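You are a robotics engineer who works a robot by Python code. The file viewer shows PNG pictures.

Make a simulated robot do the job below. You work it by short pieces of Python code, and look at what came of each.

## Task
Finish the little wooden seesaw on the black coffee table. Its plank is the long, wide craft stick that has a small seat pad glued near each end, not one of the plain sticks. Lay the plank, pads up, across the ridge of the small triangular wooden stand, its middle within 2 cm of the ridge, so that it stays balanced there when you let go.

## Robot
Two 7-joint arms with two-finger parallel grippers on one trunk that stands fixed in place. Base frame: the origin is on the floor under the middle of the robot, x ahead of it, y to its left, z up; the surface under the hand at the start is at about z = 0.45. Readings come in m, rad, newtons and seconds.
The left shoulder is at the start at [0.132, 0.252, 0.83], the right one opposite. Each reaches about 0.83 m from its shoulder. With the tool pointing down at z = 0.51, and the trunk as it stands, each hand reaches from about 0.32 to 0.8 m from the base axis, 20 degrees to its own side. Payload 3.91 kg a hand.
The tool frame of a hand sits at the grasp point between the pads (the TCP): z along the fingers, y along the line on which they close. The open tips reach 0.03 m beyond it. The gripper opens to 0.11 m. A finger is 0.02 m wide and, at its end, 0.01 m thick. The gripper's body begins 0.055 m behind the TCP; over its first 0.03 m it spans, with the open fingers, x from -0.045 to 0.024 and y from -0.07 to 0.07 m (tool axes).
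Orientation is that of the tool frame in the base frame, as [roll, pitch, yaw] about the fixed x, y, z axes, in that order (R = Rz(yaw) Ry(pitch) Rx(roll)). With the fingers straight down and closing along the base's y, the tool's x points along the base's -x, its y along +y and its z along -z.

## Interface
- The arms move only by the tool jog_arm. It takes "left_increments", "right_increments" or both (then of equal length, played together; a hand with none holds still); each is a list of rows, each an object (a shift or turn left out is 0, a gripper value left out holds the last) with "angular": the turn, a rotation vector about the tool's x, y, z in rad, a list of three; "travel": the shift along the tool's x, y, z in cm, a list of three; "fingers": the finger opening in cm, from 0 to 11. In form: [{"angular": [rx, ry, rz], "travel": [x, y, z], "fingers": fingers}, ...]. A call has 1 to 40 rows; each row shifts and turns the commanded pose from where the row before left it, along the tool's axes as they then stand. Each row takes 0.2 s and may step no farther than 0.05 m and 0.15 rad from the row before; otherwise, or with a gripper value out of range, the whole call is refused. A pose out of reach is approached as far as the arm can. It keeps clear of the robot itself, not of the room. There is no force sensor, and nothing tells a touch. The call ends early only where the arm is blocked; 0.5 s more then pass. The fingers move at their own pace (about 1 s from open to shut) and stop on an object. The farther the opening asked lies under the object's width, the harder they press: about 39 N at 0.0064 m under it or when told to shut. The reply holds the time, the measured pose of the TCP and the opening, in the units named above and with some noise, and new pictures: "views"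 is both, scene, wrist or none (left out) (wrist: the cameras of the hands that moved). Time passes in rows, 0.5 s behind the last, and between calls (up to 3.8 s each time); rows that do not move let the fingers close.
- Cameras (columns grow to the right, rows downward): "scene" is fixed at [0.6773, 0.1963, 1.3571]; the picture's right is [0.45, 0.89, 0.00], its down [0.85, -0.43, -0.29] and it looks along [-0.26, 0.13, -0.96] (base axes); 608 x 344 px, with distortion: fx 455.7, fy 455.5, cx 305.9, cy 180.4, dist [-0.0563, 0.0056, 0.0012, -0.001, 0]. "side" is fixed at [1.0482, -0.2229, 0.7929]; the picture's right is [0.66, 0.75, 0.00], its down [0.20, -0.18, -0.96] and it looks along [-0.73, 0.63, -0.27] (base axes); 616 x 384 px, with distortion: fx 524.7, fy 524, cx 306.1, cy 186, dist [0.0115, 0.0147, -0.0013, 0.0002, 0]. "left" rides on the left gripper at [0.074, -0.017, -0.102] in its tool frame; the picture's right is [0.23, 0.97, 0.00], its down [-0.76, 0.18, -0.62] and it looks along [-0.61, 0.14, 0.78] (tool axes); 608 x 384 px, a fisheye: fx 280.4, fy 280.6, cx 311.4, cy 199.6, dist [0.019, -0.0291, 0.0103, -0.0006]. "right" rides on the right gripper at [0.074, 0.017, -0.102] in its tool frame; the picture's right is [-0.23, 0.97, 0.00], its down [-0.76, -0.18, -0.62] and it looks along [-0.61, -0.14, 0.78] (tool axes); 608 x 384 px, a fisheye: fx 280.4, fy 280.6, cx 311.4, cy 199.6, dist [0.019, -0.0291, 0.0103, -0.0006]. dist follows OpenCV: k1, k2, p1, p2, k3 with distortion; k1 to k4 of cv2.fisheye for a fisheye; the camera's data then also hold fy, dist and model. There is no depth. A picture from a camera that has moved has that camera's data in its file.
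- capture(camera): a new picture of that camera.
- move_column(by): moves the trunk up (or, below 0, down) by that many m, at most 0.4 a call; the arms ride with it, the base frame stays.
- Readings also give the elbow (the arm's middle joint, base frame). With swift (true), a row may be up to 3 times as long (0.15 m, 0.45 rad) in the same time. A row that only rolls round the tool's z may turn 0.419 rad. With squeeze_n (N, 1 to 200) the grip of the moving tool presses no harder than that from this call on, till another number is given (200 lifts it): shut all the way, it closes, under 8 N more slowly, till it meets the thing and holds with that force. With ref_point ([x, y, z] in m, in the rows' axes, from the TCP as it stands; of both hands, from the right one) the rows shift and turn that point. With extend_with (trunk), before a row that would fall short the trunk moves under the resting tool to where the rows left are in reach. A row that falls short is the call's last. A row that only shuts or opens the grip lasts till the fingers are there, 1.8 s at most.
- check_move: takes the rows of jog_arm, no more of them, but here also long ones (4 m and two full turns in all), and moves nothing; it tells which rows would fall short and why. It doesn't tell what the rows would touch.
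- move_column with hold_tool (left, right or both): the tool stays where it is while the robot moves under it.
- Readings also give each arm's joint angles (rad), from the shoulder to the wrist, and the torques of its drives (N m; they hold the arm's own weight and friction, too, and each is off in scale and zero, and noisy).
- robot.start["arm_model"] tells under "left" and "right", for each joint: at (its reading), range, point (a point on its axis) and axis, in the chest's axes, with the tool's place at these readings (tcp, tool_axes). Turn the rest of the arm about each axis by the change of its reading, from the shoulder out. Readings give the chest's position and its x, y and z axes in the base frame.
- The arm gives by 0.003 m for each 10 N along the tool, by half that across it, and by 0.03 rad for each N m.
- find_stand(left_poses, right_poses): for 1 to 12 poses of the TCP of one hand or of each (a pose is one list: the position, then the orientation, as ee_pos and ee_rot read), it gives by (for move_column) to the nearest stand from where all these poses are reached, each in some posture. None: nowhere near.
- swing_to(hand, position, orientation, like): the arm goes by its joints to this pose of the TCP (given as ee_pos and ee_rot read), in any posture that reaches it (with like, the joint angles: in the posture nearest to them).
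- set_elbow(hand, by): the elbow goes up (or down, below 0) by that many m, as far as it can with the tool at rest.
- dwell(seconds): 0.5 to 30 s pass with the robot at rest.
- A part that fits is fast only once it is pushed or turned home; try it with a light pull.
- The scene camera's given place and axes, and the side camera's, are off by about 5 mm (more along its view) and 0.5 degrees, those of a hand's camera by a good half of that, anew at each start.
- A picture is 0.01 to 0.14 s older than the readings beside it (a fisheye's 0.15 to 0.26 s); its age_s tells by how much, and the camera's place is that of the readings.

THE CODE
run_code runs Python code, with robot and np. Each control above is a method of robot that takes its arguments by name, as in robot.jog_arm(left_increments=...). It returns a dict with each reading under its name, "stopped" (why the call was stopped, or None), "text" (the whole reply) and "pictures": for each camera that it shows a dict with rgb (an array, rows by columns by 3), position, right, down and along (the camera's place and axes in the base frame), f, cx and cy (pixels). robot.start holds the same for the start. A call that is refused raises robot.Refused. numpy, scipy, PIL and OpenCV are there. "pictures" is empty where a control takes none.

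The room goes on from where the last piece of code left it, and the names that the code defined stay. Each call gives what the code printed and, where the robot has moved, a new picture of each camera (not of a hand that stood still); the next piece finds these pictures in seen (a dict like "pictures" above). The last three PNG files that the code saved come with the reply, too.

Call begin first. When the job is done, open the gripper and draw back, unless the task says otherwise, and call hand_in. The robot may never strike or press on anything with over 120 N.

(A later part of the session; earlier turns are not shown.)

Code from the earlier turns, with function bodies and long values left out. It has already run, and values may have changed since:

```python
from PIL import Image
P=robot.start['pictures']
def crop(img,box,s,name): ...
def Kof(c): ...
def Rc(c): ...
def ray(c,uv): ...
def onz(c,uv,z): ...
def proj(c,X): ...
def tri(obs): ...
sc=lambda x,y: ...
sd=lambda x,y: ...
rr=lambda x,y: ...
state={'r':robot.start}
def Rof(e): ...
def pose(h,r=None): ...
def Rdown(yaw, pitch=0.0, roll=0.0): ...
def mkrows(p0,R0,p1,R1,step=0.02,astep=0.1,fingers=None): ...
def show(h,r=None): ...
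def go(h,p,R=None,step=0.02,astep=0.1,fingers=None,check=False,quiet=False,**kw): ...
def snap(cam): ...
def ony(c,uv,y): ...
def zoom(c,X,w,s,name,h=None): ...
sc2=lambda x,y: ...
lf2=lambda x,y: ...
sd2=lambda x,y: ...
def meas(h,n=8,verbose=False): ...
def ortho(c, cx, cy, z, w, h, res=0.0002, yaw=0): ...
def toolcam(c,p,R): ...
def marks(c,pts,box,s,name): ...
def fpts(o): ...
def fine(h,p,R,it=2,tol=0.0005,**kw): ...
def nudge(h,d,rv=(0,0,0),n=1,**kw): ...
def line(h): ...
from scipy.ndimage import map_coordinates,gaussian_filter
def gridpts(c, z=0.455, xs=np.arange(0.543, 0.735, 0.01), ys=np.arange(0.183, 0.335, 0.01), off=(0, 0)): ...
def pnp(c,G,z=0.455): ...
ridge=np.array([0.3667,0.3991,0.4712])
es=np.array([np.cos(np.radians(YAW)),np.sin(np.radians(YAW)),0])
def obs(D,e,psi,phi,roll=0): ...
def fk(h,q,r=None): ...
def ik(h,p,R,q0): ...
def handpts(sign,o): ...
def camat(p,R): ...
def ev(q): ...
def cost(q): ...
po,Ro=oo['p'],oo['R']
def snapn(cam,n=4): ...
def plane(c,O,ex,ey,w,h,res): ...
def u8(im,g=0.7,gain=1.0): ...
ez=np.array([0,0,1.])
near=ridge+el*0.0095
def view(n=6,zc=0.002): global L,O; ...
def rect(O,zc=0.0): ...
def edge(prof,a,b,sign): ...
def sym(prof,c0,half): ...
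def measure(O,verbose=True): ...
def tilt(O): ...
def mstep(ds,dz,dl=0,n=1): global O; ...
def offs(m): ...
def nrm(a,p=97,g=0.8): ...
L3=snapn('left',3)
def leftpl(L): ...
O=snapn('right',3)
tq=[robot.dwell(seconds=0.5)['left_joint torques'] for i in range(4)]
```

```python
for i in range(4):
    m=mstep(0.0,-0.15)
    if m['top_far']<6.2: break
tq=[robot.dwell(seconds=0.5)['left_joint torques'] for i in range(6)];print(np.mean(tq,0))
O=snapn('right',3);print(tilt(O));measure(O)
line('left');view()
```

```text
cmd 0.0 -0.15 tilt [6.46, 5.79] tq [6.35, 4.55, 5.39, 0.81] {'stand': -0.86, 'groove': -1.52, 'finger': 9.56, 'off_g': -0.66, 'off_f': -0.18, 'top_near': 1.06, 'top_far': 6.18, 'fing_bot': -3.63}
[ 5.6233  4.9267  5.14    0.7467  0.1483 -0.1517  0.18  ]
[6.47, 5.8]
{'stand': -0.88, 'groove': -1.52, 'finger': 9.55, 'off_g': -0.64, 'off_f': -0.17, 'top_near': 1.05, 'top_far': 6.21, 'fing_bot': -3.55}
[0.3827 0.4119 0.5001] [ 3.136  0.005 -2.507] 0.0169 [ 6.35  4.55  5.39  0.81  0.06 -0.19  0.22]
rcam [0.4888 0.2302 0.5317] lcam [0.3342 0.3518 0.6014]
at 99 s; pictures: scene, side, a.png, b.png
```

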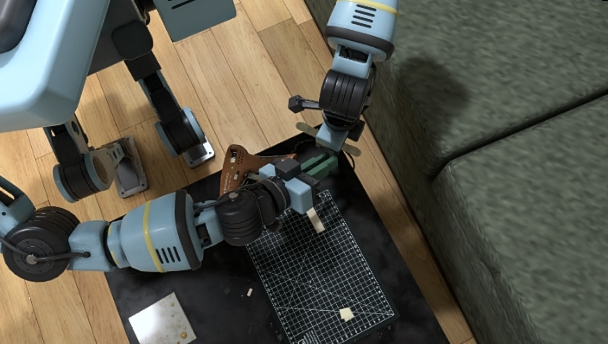

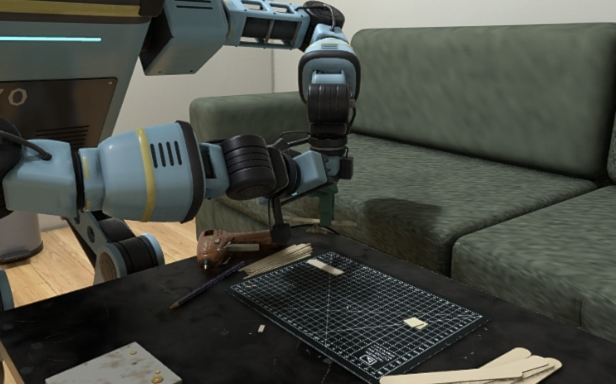

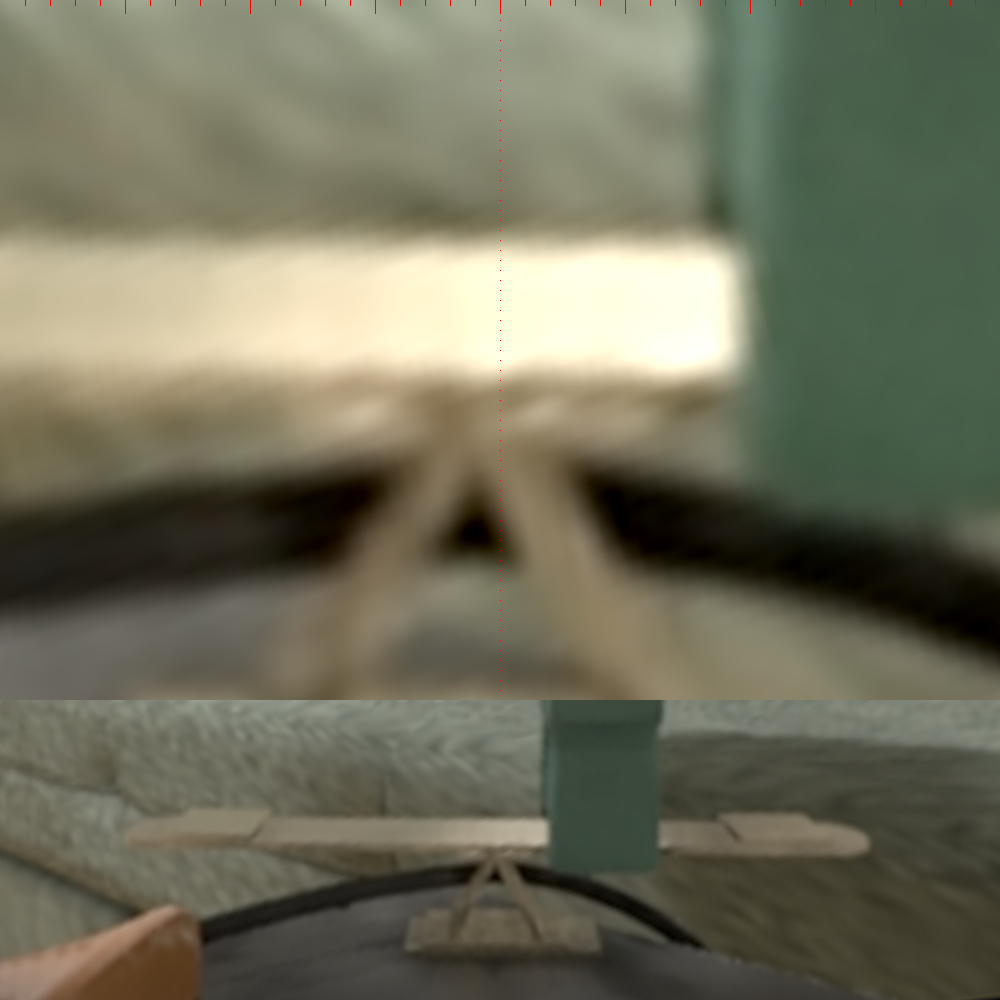

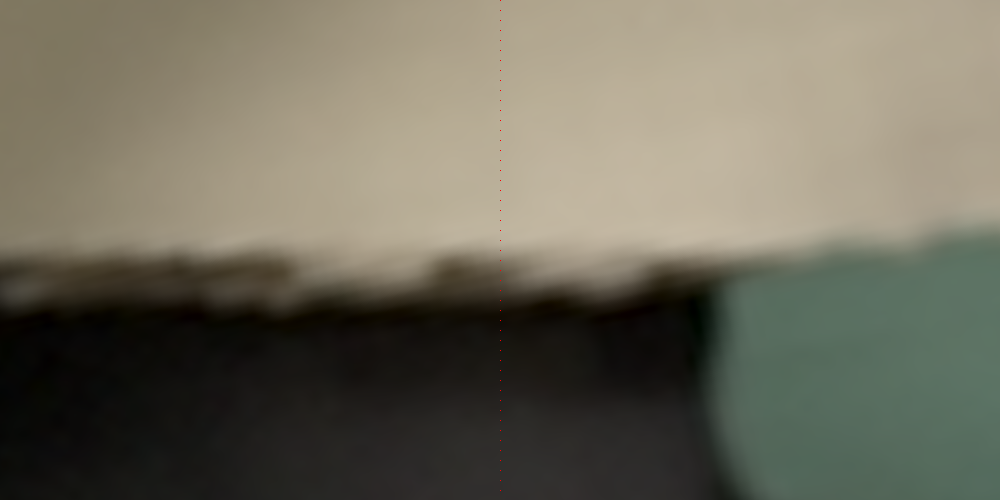

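```python
for f in (6,3,1.5):
    r=robot.jog_arm(left_increments=[{}]*3,squeeze_n=f);state['r']=r
    O=snapn('right',2);print(f,r['left_opening'],tilt(O));measure(O)
r=robot.jog_arm(left_increments=[{'fingers':2.2}]+[{}]*2);state['r']=r
for i in range(4):
    O=snapn('right',2);print(state['r']['left_opening'],tilt(O));state['r']=robot.dwell(seconds=0.5)
line('left');view()
```

```text
6 0.017 [6.46, 5.8]
{'stand': -0.86, 'groove': -1.48, 'finger': 9.51, 'off_g': -0.62, 'off_f': -0.23, 'top_near': 1.07, 'top_far': 6.22, 'fing_bot': -3.37}
3 0.0172 [6.46, 5.8]
{'stand': -0.84, 'groove': -1.48, 'finger': 9.5, 'off_g': -0.64, 'off_f': -0.26, 'top_near': 1.05, 'top_far': 6.2, 'fing_bot': -3.5}
1.5 0.0173 [6.47, 5.81]
{'stand': -0.88, 'groove': -1.44, 'finger': 9.55, 'off_g': -0.56, 'off_f': -0.17, 'top_near': 1.05, 'top_far': 6.19, 'fing_bot': -3.6}
0.0223 [6.04, 5.46]
0.0223 [6.05, 5.45]
0.0223 [6.03, 5.46]
0.0223 [6.04, 5.47]
[0.3828 0.4119 0.5002] [ 3.136  0.005 -2.507] 0.0223 [ 5.68  4.9   5.35  0.71  0.16 -0.16  0.2 ]
rcam [0.4888 0.2302 0.5317] lcam [0.3341 0.3518 0.6014]
at 104 s; pictures: scene, left, side, a.png, b.png
```

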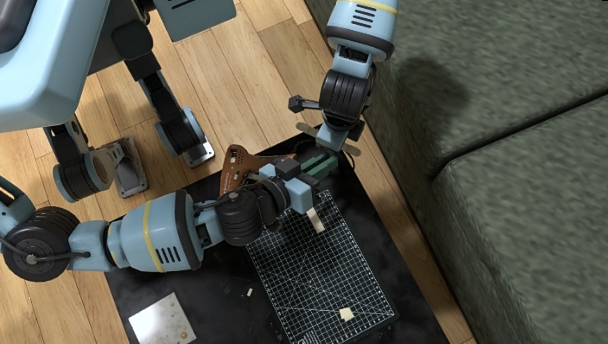

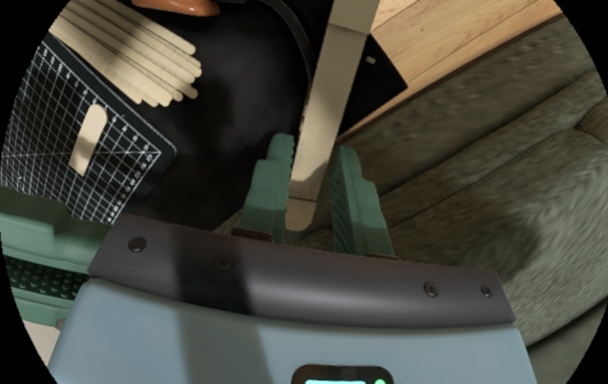

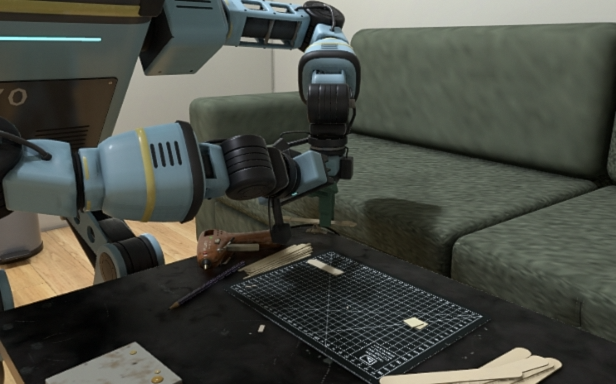

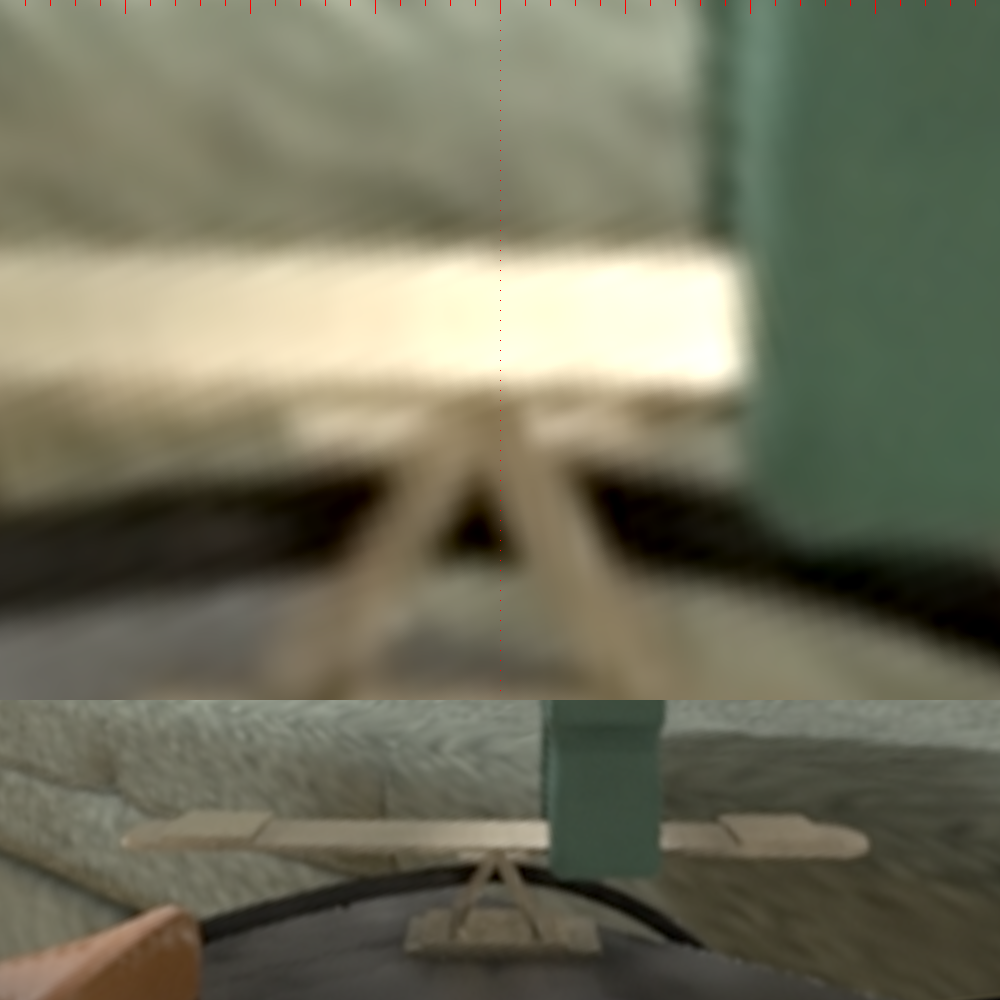

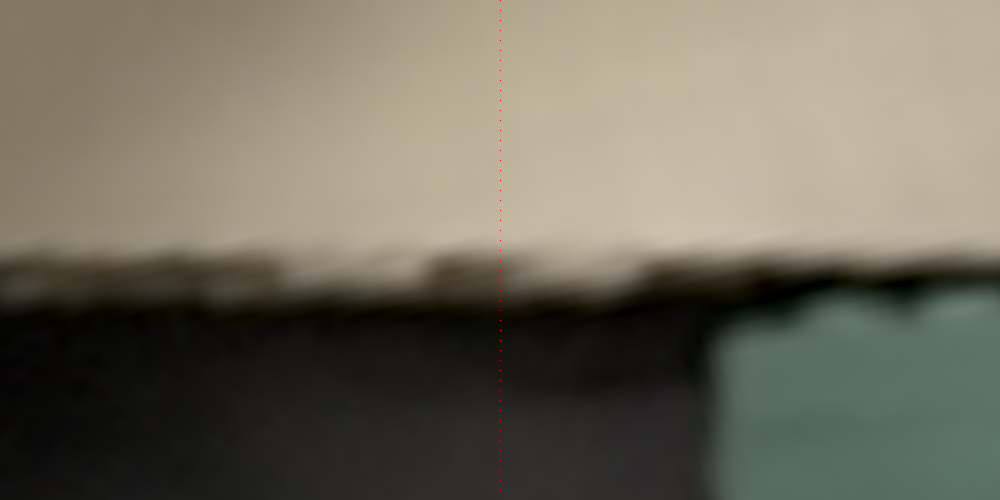

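```python
r=robot.jog_arm(left_increments=[{'fingers':2.7},{'fingers':3.2},{}],squeeze_n=200);state['r']=r
print(r['left_opening'],tilt(snapn('right',2)))
nudge('left',[0,0,0.02],n=8);line('left');print(tilt(snapn('right',2)))
nudge('left',[0,0,0.10],n=12);line('left')
robot.dwell(seconds=2)
O=snapn('right',4);print(tilt(O))
Image.fromarray(u8(plane(O,near,es,-ez,0.2,0.08,0.00016))).save('a.png')
```

```text
0.0323 [6.03, 5.47]
[0.3835 0.4116 0.5204] [ 3.138  0.007 -2.507] 0.0323 [ 5.4   5.67  5.42  0.78  0.18 -0.14  0.22]
[6.07, 5.3]
[0.3833 0.4126 0.6191] [ 3.138  0.007 -2.507] 0.0323 [ 4.84  7.58  5.69 -0.27  0.19 -0.12  0.25]
[6.11, 5.61]
at 112 s; pictures: scene, left, side, a.png
```

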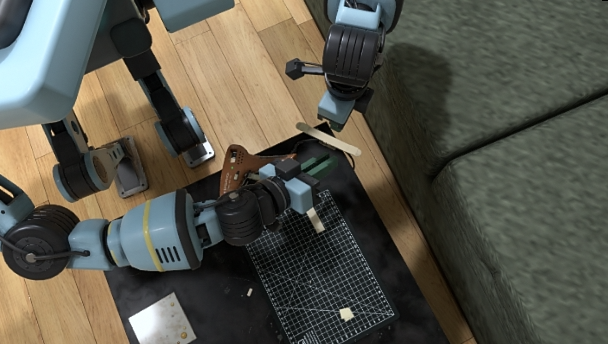

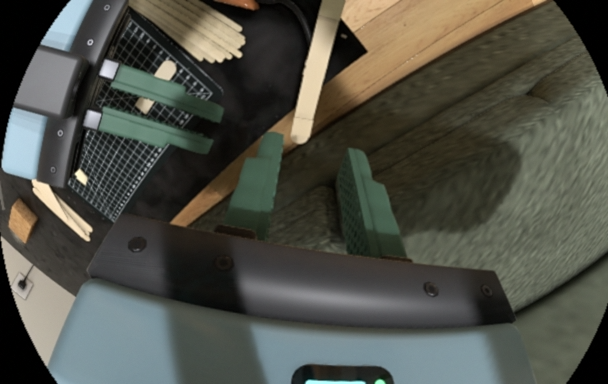

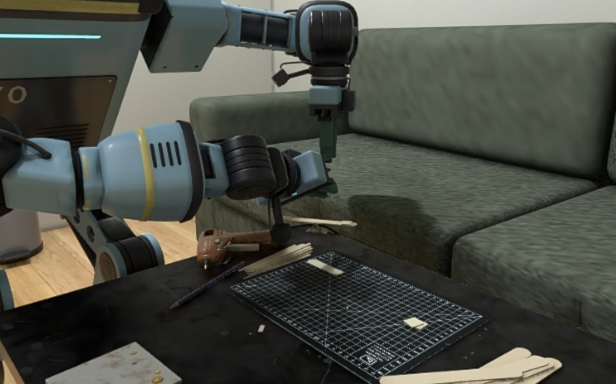

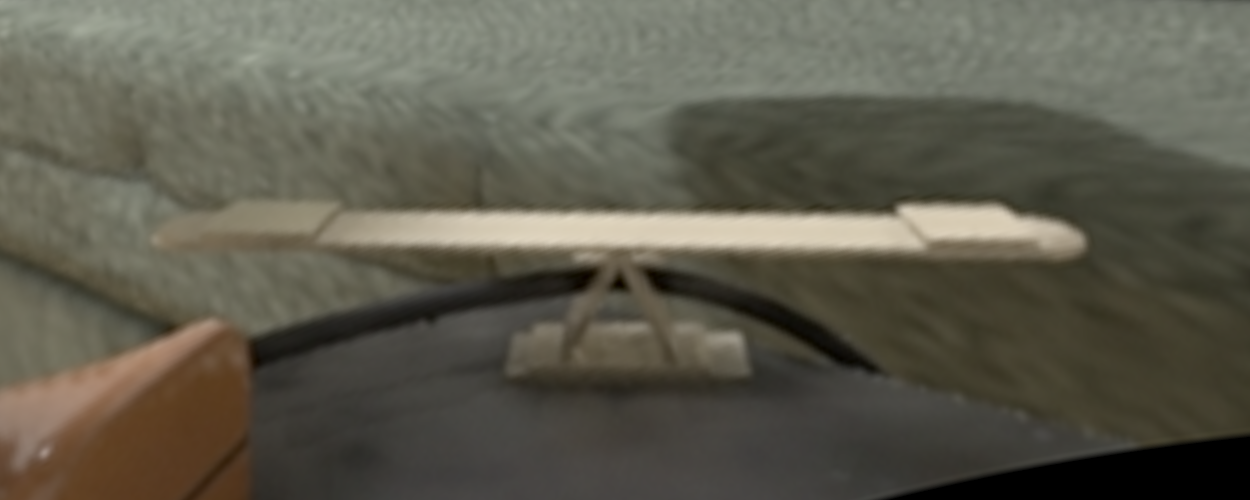

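```python
for i in range(3):
    state['r']=robot.dwell(seconds=8);print(tilt(snapn('right',3)))
nudge('left',[0,0,0.06],n=6)
go('right',po+[0.025,-0.04,0.04],Ro,step=0.01)
go('right',[0.52,0.16,0.70],Ro,step=0.02)
r=robot.jog_arm(left_increments=[{'fingers':11}],right_increments=[{'fingers':11}]);state['r']=r
state['r']=robot.dwell(seconds=5);show('left');show('right')
SD=snap('side');zoom(SD,ridge,130,8,'a.png',70)
SC=snap('scene')
Image.fromarray(np.vstack([np.array(Image.fromarray(c['rgb']).crop((190,100,420,344)).resize((690,732),Image.BICUBIC)) for c in (P['scene'],SC)])).save('b.png')
```

```text
[6.11, 5.6]
[6.12, 5.62]
[6.12, 5.61]
right pos [0.4602 0.3008 0.6012] rot [-2.216  0.942 -0.319] open 0.0103 q [ 1.834 -0.161 -1.447  1.251 -1.318  0.569  1.738] elb [ 0.4158 -0.1703  0.6781] stopped None
right pos [0.5187 0.1604 0.6991] rot [-2.219  0.941 -0.31 ] open 0.0103 q [ 1.979  0.216 -1.288  1.571 -1.175  0.764  1.796] elb [ 0.443  -0.2921  0.7213] stopped None
left pos [0.3812 0.4128 0.6803] rot [ 3.136  0.005 -2.507] open 0.1097 q [ 0.035  1.45   0.93   2.365  1.632 -1.765  1.346] elb [0.1313 0.5888 0.809 ] stopped None
right pos [0.5187 0.1603 0.6993] rot [-2.218  0.935 -0.312] open 0.1099 q [ 1.981  0.216 -1.29   1.573 -1.178  0.764  1.798] elb [ 0.4419 -0.2968  0.7243] stopped None
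a.png origin 253 184 scale 8
at 148 s; pictures: scene, right, left, side, a.png, b.png
```

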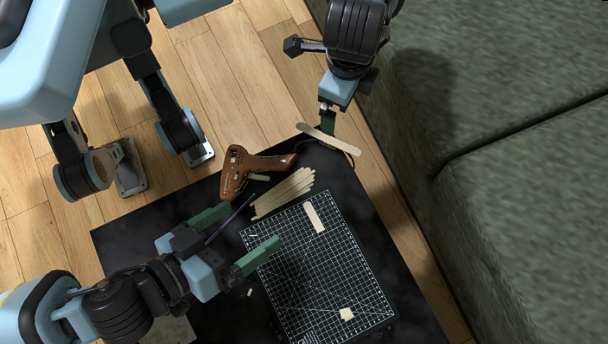

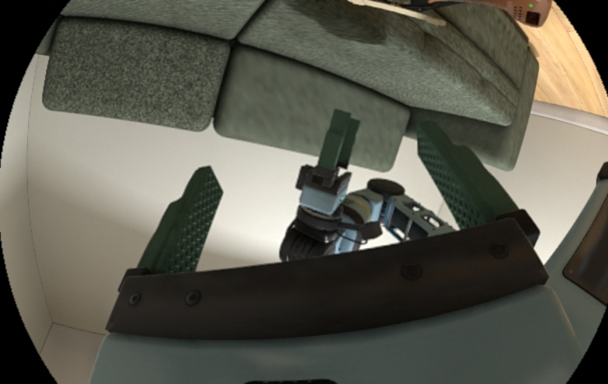

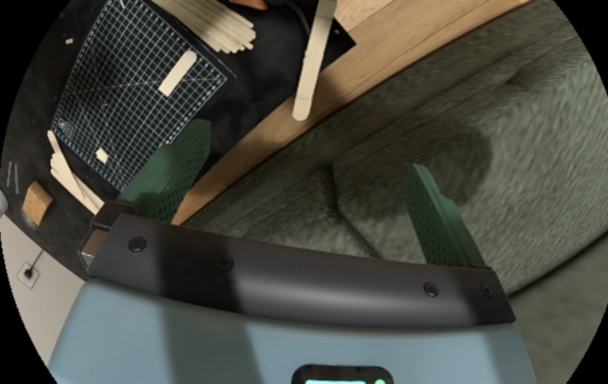

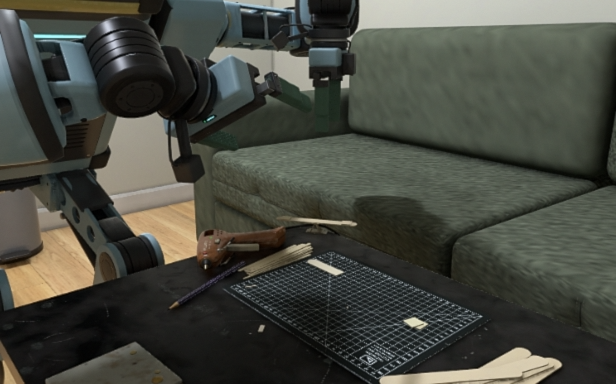

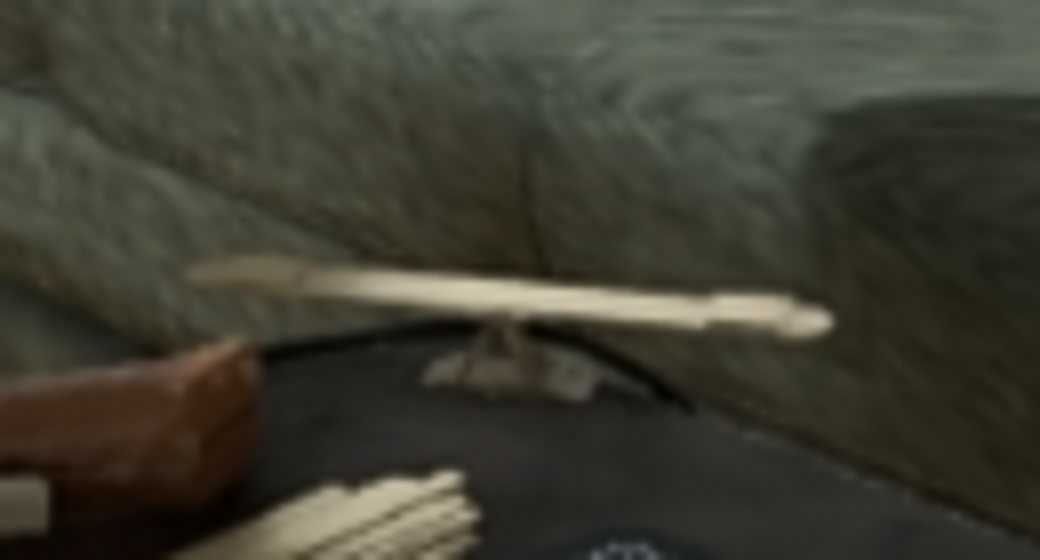

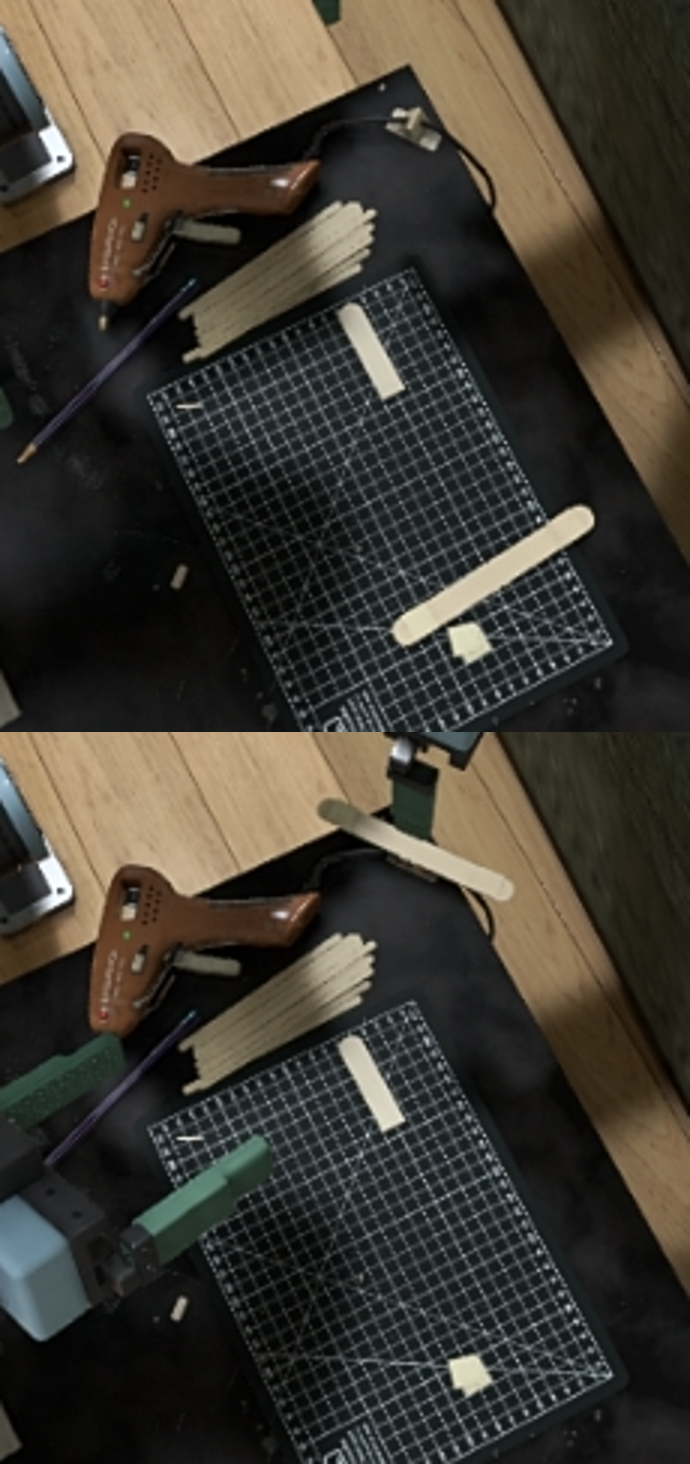

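Request:
hand_in()

```text
Handed in.
```

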